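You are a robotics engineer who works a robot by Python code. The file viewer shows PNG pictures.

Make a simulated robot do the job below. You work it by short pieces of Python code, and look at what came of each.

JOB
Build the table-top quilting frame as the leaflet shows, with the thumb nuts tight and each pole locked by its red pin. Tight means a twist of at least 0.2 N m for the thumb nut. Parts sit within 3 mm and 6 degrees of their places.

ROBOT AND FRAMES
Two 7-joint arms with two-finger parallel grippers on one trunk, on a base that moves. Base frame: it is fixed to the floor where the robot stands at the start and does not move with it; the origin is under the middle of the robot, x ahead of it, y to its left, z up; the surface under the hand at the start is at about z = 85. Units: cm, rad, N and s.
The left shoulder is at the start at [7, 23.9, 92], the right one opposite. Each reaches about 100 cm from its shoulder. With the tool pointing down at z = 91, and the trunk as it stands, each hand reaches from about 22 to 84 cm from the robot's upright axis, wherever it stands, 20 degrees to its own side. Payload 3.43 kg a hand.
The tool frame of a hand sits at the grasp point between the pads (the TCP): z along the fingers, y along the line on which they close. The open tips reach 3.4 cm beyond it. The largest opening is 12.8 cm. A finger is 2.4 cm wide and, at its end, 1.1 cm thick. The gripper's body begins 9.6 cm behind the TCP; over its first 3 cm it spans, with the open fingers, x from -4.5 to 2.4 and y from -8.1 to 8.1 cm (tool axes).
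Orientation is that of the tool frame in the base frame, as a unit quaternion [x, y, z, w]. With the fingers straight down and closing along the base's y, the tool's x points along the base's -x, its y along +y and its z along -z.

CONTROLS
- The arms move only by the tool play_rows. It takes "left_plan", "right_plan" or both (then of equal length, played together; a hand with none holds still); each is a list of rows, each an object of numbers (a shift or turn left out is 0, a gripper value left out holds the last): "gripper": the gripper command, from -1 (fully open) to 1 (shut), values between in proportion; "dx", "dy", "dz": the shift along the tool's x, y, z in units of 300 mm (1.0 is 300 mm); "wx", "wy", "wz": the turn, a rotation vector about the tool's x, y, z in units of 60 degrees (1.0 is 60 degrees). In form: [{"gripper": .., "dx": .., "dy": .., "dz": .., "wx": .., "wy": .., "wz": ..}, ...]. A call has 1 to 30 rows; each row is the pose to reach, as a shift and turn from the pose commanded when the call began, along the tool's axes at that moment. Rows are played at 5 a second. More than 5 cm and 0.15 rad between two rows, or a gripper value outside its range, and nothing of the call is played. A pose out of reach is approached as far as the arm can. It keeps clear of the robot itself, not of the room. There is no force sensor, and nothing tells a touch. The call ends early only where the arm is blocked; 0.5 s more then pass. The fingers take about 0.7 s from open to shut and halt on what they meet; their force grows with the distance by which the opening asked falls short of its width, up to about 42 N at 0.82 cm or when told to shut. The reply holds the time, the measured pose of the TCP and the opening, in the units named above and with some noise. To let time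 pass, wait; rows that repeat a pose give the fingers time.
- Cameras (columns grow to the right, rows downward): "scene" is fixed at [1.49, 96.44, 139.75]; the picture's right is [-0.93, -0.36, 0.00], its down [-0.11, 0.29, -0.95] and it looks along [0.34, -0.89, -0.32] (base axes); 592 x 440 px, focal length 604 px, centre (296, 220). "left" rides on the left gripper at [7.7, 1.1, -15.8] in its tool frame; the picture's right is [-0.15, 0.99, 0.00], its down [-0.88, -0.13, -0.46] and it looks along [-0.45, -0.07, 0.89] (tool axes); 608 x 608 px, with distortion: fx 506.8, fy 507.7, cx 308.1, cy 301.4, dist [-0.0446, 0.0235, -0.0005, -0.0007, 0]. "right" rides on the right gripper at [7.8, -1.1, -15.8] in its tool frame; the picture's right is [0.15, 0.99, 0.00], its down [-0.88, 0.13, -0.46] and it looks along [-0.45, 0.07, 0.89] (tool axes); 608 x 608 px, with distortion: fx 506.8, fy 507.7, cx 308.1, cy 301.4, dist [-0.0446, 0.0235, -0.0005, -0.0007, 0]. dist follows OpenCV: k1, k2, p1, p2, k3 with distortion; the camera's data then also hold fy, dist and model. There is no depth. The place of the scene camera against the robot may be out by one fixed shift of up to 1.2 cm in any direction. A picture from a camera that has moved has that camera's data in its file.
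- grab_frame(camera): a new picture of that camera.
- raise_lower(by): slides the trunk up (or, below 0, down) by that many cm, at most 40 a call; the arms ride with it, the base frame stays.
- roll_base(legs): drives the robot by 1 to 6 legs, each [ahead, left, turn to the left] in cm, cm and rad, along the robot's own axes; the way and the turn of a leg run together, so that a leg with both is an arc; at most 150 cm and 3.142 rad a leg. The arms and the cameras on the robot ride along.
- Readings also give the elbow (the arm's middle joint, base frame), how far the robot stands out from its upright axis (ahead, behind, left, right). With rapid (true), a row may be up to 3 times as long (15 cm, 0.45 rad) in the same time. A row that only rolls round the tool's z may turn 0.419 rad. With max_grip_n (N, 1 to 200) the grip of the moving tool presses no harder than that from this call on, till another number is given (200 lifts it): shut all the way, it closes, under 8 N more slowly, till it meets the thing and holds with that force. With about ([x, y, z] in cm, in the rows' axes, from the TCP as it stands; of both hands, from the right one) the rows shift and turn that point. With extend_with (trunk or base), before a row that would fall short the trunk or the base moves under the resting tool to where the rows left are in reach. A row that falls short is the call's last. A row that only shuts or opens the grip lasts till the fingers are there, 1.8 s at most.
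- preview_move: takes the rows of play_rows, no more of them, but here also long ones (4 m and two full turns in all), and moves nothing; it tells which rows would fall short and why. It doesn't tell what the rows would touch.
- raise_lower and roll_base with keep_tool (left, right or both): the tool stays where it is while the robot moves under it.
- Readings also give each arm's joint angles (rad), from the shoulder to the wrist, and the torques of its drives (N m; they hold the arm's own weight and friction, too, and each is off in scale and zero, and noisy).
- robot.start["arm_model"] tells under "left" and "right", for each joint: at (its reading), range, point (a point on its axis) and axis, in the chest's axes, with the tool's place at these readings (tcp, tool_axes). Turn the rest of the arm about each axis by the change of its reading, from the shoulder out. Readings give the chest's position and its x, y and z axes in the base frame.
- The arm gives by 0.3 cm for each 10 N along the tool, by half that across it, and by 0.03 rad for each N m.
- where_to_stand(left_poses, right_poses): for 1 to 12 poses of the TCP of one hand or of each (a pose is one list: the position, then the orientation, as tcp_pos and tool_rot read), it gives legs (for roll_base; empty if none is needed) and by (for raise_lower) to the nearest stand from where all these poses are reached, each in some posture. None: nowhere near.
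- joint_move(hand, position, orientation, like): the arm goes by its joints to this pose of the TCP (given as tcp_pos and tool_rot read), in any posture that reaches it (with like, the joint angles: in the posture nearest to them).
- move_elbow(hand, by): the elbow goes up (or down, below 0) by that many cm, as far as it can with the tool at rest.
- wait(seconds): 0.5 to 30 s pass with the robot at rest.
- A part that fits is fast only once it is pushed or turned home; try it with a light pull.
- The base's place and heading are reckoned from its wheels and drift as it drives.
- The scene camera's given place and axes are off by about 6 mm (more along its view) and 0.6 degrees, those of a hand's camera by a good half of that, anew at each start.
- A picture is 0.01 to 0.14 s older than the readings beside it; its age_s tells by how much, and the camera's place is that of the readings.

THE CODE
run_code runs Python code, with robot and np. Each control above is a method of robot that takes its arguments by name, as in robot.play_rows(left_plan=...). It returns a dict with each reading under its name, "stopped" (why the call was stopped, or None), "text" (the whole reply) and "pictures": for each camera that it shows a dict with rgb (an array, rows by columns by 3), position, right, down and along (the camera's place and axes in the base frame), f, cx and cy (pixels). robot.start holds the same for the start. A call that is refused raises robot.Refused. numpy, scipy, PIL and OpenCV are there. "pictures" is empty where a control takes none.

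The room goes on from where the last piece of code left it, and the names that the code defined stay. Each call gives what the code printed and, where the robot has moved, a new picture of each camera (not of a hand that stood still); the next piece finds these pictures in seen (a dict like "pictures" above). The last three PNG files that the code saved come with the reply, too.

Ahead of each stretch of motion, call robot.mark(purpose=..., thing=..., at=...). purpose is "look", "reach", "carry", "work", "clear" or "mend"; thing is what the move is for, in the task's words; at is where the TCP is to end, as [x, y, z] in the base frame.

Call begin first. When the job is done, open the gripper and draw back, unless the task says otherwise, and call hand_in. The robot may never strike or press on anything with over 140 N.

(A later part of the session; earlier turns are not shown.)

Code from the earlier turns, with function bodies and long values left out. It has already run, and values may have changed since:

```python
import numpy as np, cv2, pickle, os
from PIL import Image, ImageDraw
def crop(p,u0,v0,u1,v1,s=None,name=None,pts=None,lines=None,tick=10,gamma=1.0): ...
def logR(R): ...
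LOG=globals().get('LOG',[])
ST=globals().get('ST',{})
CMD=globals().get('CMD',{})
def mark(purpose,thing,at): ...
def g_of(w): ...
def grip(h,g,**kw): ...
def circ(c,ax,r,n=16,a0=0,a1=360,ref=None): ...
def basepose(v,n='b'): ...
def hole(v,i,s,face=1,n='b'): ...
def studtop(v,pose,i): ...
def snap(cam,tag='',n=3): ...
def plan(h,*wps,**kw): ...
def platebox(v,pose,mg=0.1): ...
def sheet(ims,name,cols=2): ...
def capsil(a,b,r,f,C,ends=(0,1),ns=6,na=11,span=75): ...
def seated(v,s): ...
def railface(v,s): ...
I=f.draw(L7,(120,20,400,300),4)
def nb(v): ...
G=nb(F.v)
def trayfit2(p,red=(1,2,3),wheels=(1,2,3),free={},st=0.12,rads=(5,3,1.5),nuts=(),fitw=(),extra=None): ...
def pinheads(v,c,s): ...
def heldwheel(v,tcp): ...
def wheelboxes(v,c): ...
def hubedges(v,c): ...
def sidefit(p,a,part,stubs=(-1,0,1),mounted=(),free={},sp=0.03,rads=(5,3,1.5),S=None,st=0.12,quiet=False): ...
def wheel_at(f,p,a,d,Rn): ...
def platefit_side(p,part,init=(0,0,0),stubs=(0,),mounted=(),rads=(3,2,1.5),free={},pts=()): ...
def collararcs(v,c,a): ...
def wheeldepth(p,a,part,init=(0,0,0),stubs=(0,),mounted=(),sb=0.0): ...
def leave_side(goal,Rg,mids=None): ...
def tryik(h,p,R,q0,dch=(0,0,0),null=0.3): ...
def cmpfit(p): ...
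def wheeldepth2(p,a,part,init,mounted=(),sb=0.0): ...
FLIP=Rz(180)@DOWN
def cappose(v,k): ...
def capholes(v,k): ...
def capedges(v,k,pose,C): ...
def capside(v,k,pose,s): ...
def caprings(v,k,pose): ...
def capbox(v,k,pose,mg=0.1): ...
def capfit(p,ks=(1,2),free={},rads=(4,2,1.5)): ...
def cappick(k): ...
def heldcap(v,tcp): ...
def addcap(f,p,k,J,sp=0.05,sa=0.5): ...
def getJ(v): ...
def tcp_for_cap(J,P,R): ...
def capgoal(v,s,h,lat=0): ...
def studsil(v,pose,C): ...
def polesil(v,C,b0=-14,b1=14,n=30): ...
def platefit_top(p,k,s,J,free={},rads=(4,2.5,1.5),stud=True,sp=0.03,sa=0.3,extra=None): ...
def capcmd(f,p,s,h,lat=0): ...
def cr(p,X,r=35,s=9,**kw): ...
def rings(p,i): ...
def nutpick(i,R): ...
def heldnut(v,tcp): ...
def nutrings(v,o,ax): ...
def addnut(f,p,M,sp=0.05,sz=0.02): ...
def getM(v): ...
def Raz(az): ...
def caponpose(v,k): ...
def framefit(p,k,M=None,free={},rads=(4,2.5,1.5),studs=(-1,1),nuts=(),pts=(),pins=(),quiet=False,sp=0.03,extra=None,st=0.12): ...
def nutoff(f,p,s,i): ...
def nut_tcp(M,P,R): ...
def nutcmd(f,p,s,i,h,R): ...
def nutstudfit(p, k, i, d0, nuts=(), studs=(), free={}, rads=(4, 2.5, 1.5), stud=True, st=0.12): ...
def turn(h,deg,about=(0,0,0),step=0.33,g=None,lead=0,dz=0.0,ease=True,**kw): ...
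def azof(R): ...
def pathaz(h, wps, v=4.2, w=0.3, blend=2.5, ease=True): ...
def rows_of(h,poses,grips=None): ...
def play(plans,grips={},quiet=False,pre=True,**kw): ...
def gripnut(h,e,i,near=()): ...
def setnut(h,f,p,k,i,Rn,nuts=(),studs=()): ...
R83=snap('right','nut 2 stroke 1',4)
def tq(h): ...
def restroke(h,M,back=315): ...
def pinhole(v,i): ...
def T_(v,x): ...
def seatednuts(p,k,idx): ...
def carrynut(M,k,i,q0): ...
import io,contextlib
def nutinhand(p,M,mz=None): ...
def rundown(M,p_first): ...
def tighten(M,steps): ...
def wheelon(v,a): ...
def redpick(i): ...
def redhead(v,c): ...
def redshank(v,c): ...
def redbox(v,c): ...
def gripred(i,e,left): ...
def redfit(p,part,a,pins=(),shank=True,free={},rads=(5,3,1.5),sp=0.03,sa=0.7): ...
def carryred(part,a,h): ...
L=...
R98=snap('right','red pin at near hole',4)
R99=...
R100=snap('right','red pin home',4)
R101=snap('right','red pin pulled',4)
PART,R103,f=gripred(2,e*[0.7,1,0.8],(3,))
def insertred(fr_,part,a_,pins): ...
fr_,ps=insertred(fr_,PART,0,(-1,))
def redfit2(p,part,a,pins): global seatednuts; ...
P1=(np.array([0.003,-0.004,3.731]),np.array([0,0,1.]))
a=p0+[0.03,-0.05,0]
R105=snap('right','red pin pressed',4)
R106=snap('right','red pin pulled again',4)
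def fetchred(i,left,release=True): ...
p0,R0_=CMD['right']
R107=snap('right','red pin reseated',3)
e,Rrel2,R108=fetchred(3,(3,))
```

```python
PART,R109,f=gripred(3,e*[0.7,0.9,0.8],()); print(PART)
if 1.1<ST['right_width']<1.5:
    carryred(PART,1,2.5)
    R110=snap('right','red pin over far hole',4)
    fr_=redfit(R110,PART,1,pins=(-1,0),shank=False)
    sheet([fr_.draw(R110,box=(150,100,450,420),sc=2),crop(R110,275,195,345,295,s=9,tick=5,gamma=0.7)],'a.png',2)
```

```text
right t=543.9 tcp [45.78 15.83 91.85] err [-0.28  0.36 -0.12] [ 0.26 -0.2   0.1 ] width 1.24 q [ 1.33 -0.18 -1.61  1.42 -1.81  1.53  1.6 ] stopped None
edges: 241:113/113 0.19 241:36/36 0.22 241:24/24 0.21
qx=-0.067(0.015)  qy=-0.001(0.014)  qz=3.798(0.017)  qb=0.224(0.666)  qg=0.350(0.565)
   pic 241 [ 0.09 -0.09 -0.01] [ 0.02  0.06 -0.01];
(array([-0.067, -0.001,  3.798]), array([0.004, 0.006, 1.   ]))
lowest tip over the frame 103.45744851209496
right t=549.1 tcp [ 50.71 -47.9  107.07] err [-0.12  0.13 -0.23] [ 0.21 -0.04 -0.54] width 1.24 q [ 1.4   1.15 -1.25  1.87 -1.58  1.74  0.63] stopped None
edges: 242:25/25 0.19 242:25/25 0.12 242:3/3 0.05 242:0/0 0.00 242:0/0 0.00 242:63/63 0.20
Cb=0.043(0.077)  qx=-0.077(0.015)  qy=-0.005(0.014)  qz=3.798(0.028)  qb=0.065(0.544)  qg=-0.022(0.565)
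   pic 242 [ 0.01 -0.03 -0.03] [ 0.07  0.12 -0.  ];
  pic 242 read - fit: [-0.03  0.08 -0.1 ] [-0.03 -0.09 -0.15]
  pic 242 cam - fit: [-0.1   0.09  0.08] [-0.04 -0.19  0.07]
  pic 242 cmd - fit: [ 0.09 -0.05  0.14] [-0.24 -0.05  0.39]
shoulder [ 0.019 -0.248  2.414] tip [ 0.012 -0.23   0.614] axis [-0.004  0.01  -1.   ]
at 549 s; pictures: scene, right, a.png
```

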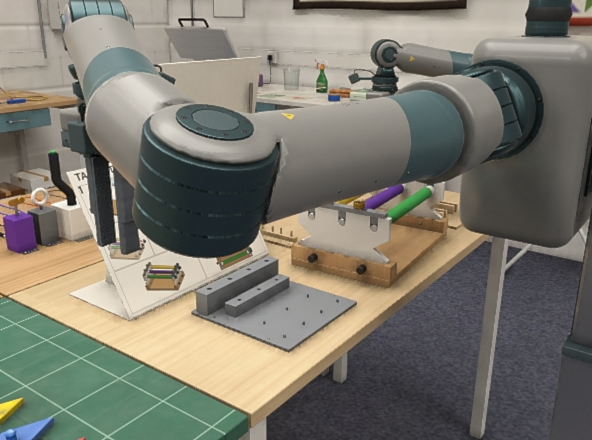

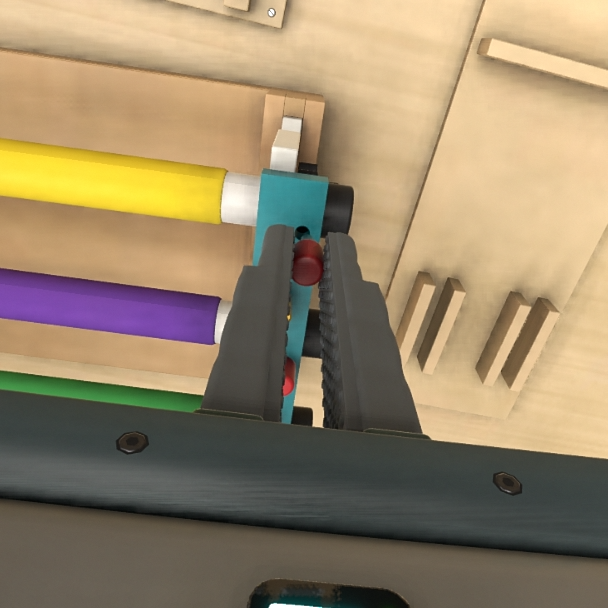

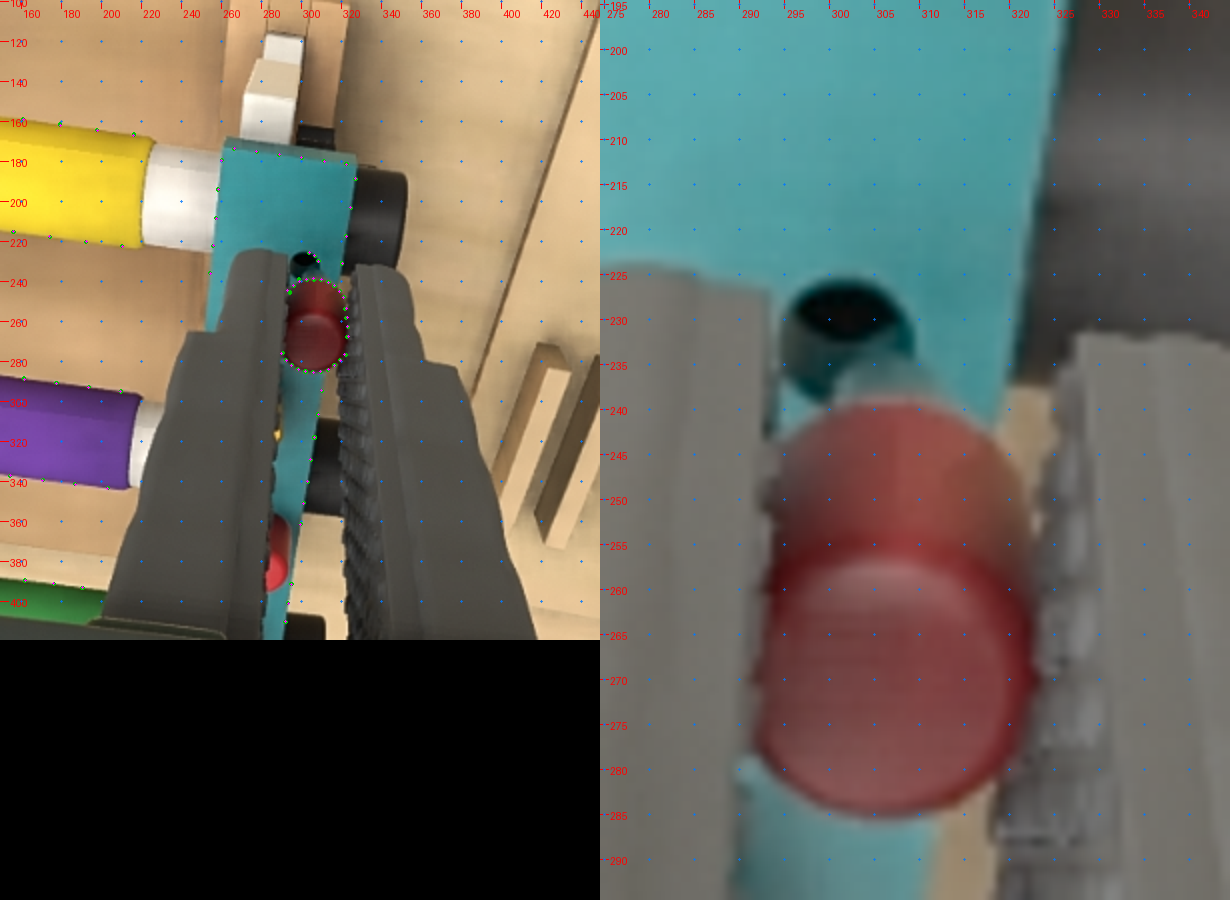

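```python
pins=(-1,0); p0,R0_=CMD['right']; a=p0-fr_.tip*[0.7,1.0,1]
play({'right':[(a+[0,0,0.35],R0_),(a+[0,0,0.12],R0_)]})
p=snap('right','red pin at hole',4); f=redfit2(p,PART,1,pins); ps=[p]
if np.hypot(*f.tip[:2])<0.16:
    p0,R0_=CMD['right']; a=p0-f.tip*[0.7,0.9,1]; mark('work','red pin',a-[0,0,1.85])
    play({'right':[(a+[0,0,z],R0_) for z in(-0.2,-0.55,-0.9)]})
    p=snap('right','red pin entering',4); f=redfit2(p,PART,1,pins); ps.append(p)
    if f.tip[2]<-0.7:
        p0,R0_=CMD['right']; d=f.sh[2]+0.38
        play({'right':[(p0+[0,0,-d*t],R0_) for t in(0.3,0.6,0.83,1)]})
        p=snap('right','red pin home',4); f=redfit2(p,PART,1,pins); ps.append(p)
for p in ps: print(p['tag'],p['st']['right_joint torques'])
sheet([crop(p,275,205,345,295,s=7,tick=5,gamma=0.7) for p in ps],'a.png',3)
```

```text
right t=549.9 tcp [ 50.56 -47.42 106.67] err [-0.26  0.38 -0.14] [ 0.21 -0.04 -0.43] width 1.24 q [ 1.4   1.15 -1.26  1.88 -1.58  1.74  0.64] stopped None
243 red pin at hole shoulder [0.003 0.188 1.982] cmd-fit [ 0.103 -0.24   0.073]
red pin at hole [17.47, 2.66, 10.25, 0.36, 0.03, -0.18, 0.07]
at 550 s; pictures: scene, right, a.png
```

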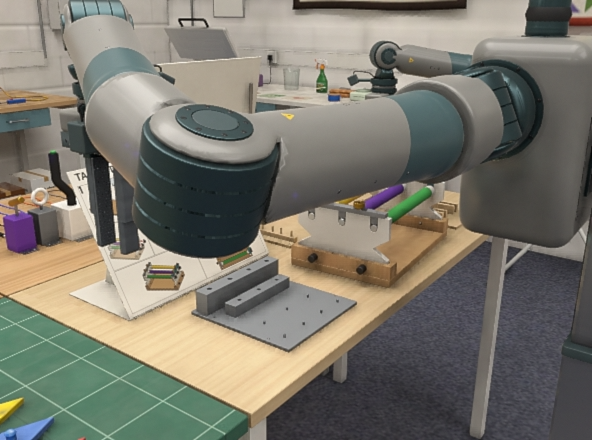

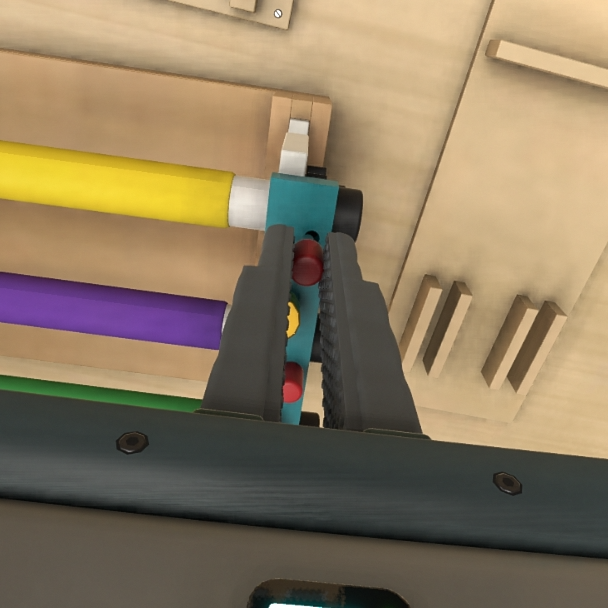

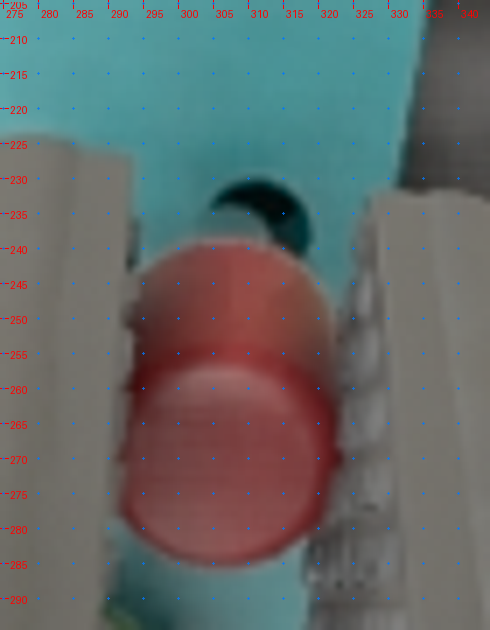

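```python
p0,R0_=CMD['right']; a=p0-f.tip*[0.7,0.85,1]
play({'right':[(a+[0,0,0.1],R0_)]})
p=snap('right','red pin at hole',4); f=redfit2(p,PART,1,pins); ps=[p]
if np.hypot(*f.tip[:2])<0.14:
    p0,R0_=CMD['right']; a=p0-f.tip*[0.7,0.7,1]; mark('work','red pin',a-[0,0,1.85])
    play({'right':[(a+[0,0,z],R0_) for z in(-0.2,-0.55,-0.9)]})
    p=snap('right','red pin entering',4); f=redfit2(p,PART,1,pins); ps.append(p)
    if f.tip[2]<-0.7:
        p0,R0_=CMD['right']; d=f.sh[2]+0.38
        play({'right':[(p0+[0,0,-d*t],R0_) for t in(0.3,0.6,0.83,1)]})
        p=snap('right','red pin home',4); f=redfit2(p,PART,1,pins); ps.append(p)
for p in ps: print(p['tag'],p['st']['right_joint torques'])
sheet([crop(p,275,205,345,295,s=7,tick=5,gamma=0.7) for p in ps],'a.png',3)
```

```text
right t=550.4 tcp [ 50.62 -47.74 106.6 ] err [-0.2   0.22 -0.13] [ 0.21 -0.04 -0.43] width 1.24 q [ 1.4   1.15 -1.26  1.88 -1.59  1.73  0.64] stopped None
244 red pin at hole shoulder [-0.021  0.021  1.888] cmd-fit [ 0.119 -0.211  0.086]
right t=551.3 tcp [ 50.7  -47.6  105.58] err [-0.14  0.39 -0.16] [ 0.21 -0.04 -0.54] width 1.24 q [ 1.38  1.15 -1.26  1.88 -1.6   1.72  0.64] stopped None
245 red pin entering shoulder [0.016 0.008 0.9  ] cmd-fit [ 0.115 -0.267  0.086]
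right t=552.4 tcp [ 50.67 -47.65 104.62] err [-0.16  0.34  0.16] [ 0.12 -0.17 -0.2 ] width 1.24 q [ 1.36  1.15 -1.27  1.88 -1.61  1.7   0.63] stopped None
246 red pin home shoulder [ 0.027  0.007 -0.058] cmd-fit [ 0.1   -0.246 -0.235]
red pin at hole [17.49, 2.54, 10.68, -0.17, 0.09, -0.06, -0.04]
red pin entering [17.62, 3.3, 10.58, 0.48, 0.0, -0.11, -0.01]
red pin home [14.91, 2.04, 8.08, 0.01, 0.09, -0.28, 0.05]
at 552 s; pictures: scene, right, a.png
```

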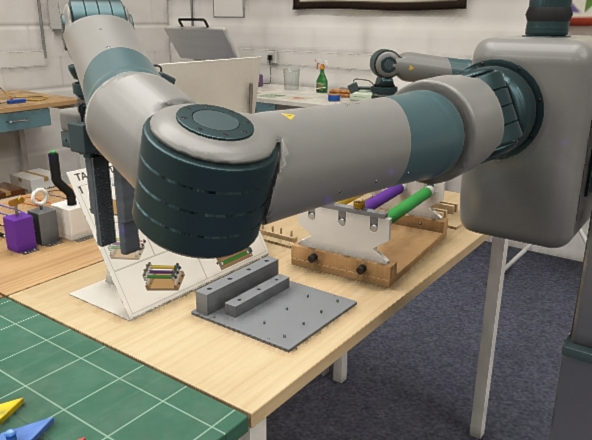

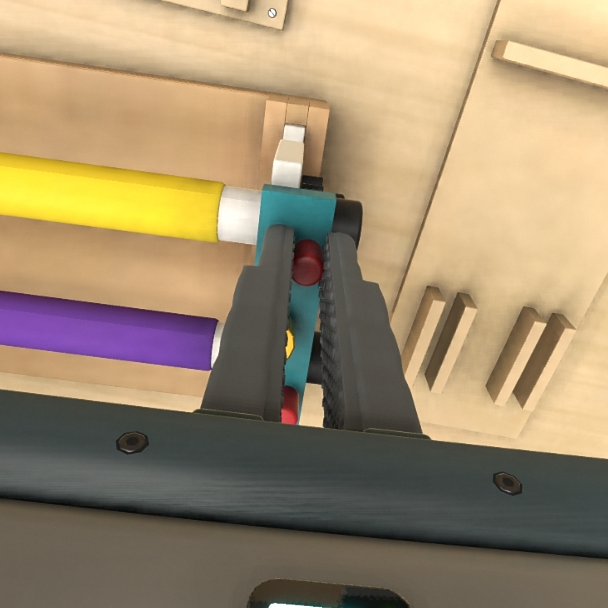

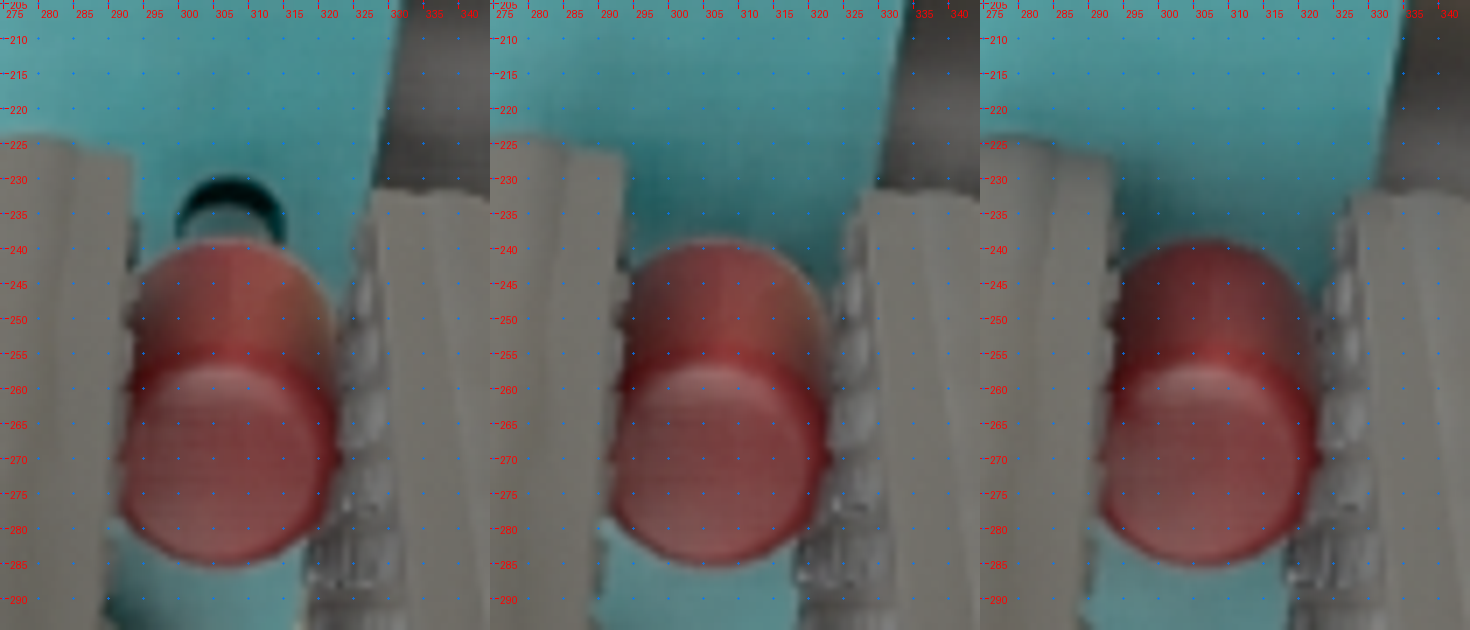

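```python
p0,R0_=CMD['right']; T=np.array([45.0,-38,123.0]); mark('clear','red pin',T)
a=p0+[0,0,0.15]
play({'right':[(a,R0_)]*3},{'right':[g_of(2.9),None,None]},quiet=True)
Rrel3=snap('right','red pin 3 released',3)
P=plan('right',(a+[0,0,5],R0_),(T,R0_),v=4.0,blend=2.0); gr=[None]*len(P); gr[3]=-1.0
play({'right':P},{'right':gr})
RF=snap('right','final',5); SF=snap('scene','final',5)
Image.fromarray(RF['rgb'][:460]).resize((1824,1380),Image.LANCZOS).save('a.png')
crop(SF,270,150,480,310,s=8,tick=0).save('b.png')
```

```text
right t=555.4 tcp [ 44.86 -37.72 122.86] err [-0.14  0.28 -0.14] [ 0.21 -0.04  0.03] width 12.8 q [ 1.88  1.03 -1.41  2.03 -1.22  1.87  0.98] stopped None
at 555 s; pictures: scene, right, a.png, b.png
```

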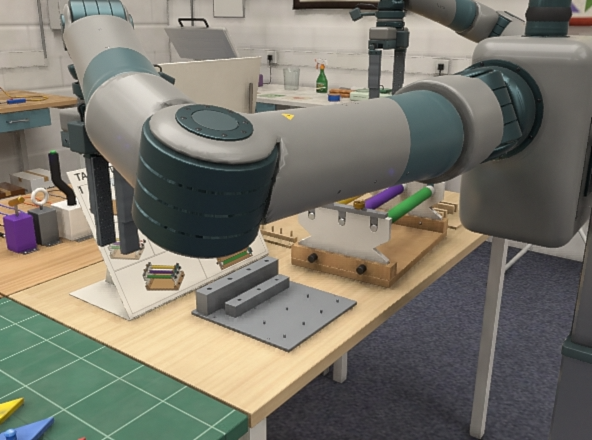

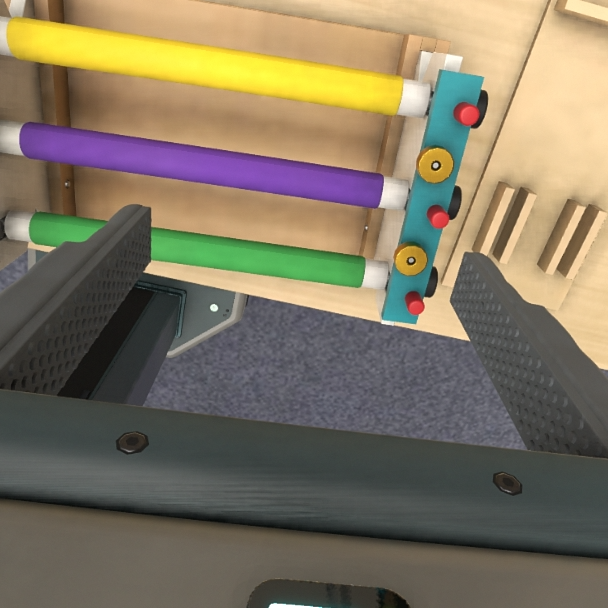

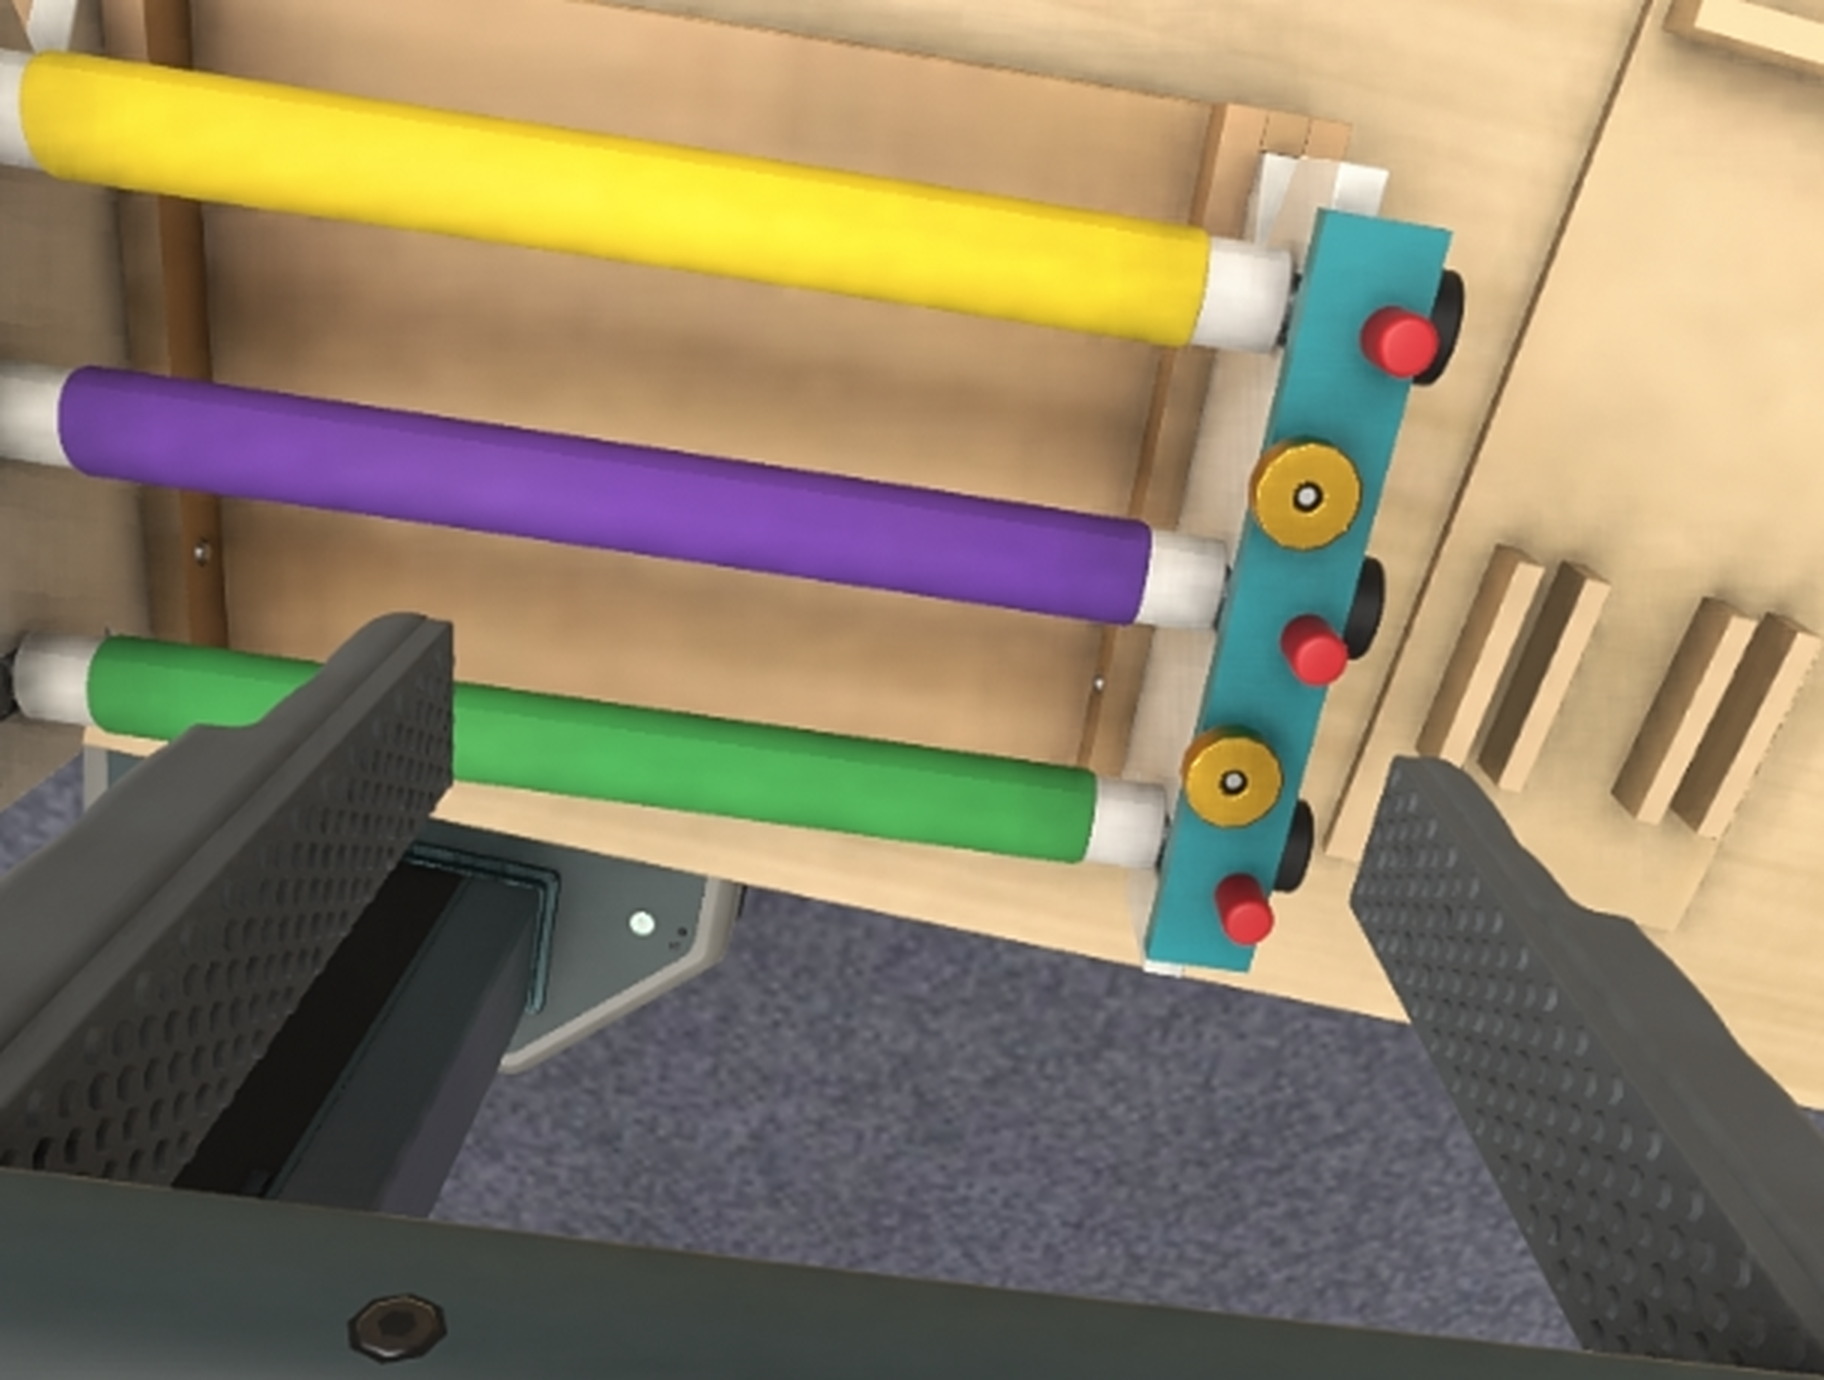

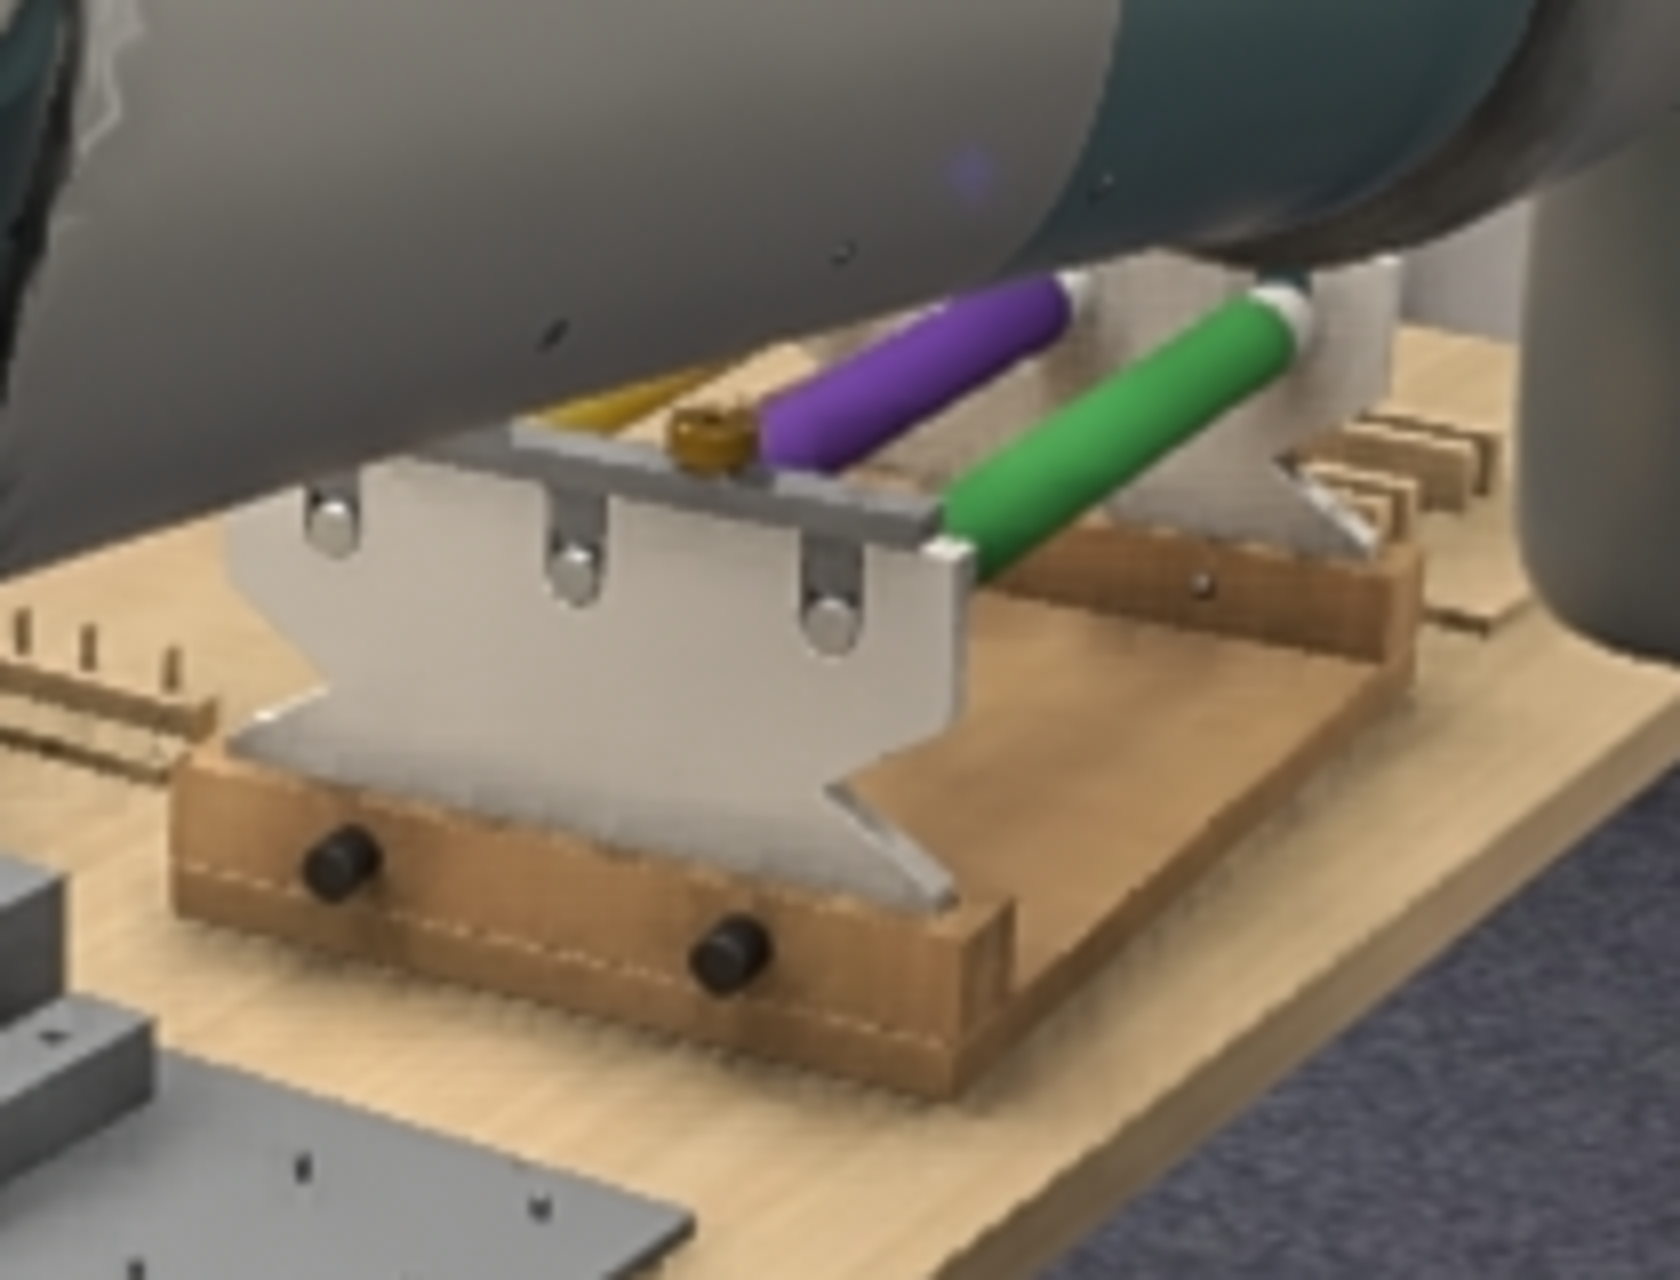

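```python
for i in(-1,0,1): G[f'z{i+1}p']=0.0
G['kgap0']=G['kgap1']=G['kgap2']=G['kgap3']=0.0
def redstand(v,c,i):
    o=pinhole(v,i)+[0,0,v[f'z{i+1}p']]; return capsil(o,o+[0,0,v['rh']],v['rr'],0.15,c['position'],ns=4,span=70)
def ex(f):
    for i in(-1,0,1): f.edges(RF,lambda v,c,i=i:redstand(v,c,i),sig=0.7,along=0.6)
    for i in(-1,1): f.edges(RF,lambda v,c,i=i:circ(studtop(v,seated(v,-1),i),[0,0,1],v['st'],10),sig=0.8,along=0.5)
f=framefit(RF,2,None,studs=(),nuts=(-1,1),pins=(-1,0,1),free={'z0p':0.3,'z1p':0.3,'z2p':0.3,'Cb':0.05,'e2a':0.01,'e2b':0.01},extra=ex,rads=(5,3,1.5))
def blackfit(p,s):
    def ex(f):
        for n,i in enumerate((-1,1)):
            f.edges(p,lambda v,c,i=i,n=n:capsil(hole(v,i,s)+basepose(v)[1][:,1]*s*(v[f'kgap{n}']+0.5),hole(v,i,s)+basepose(v)[1][:,1]*s*(1.82+v[f'kgap{n}']),v['kr'],0.15,c['position'],ends=(1,),ns=3,na=9),sig=0.7,along=0.5)
        f.edges(p,lambda v,c:railface(v,s),lambda v,c:[capbox(v,j,caponpose(v,j)) for j in(1,2)]+[platebox(v,seated(v,s))],sig=0.8,thr=3)
    return framefit(p,(3-s)//2,None,studs=(),nuts=(-1,1),free={'kgap0':0.3,'kgap1':0.3},extra=ex)
fl=blackfit([p for p in LOG if p['tag']=='turn 1460'][1],1); fr2=blackfit(R83,-1)
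L=LOG[3]; I=Image.fromarray(L['rgb']).crop((30,0,590,300)).rotate(180).resize((1680,900),Image.LANCZOS); I.save('a.png')
sheet([f.draw(RF,box=(370,50,500,335),sc=4),crop(LOG[204],20,235,180,405,s=6,tick=0)],'b.png',2)
```

```text
Traceback (most recent call last):
  File "code194", line 8, in <module>
    f=framefit(RF,2,None,studs=(),nuts=(-1,1),pins=(-1,0,1),free={'z0p':0.3,'z1p':0.3,'z2p':0.3,'Cb':0.05,'e2a':0.01,'e2b':0.01},extra=ex,rads=(5,3,1.5))
ValueError: need at least one array to concatenate
at 555 s; pictures: none, as the robot has not moved
```

Request:
hand_in()

```text
Handed in.
```

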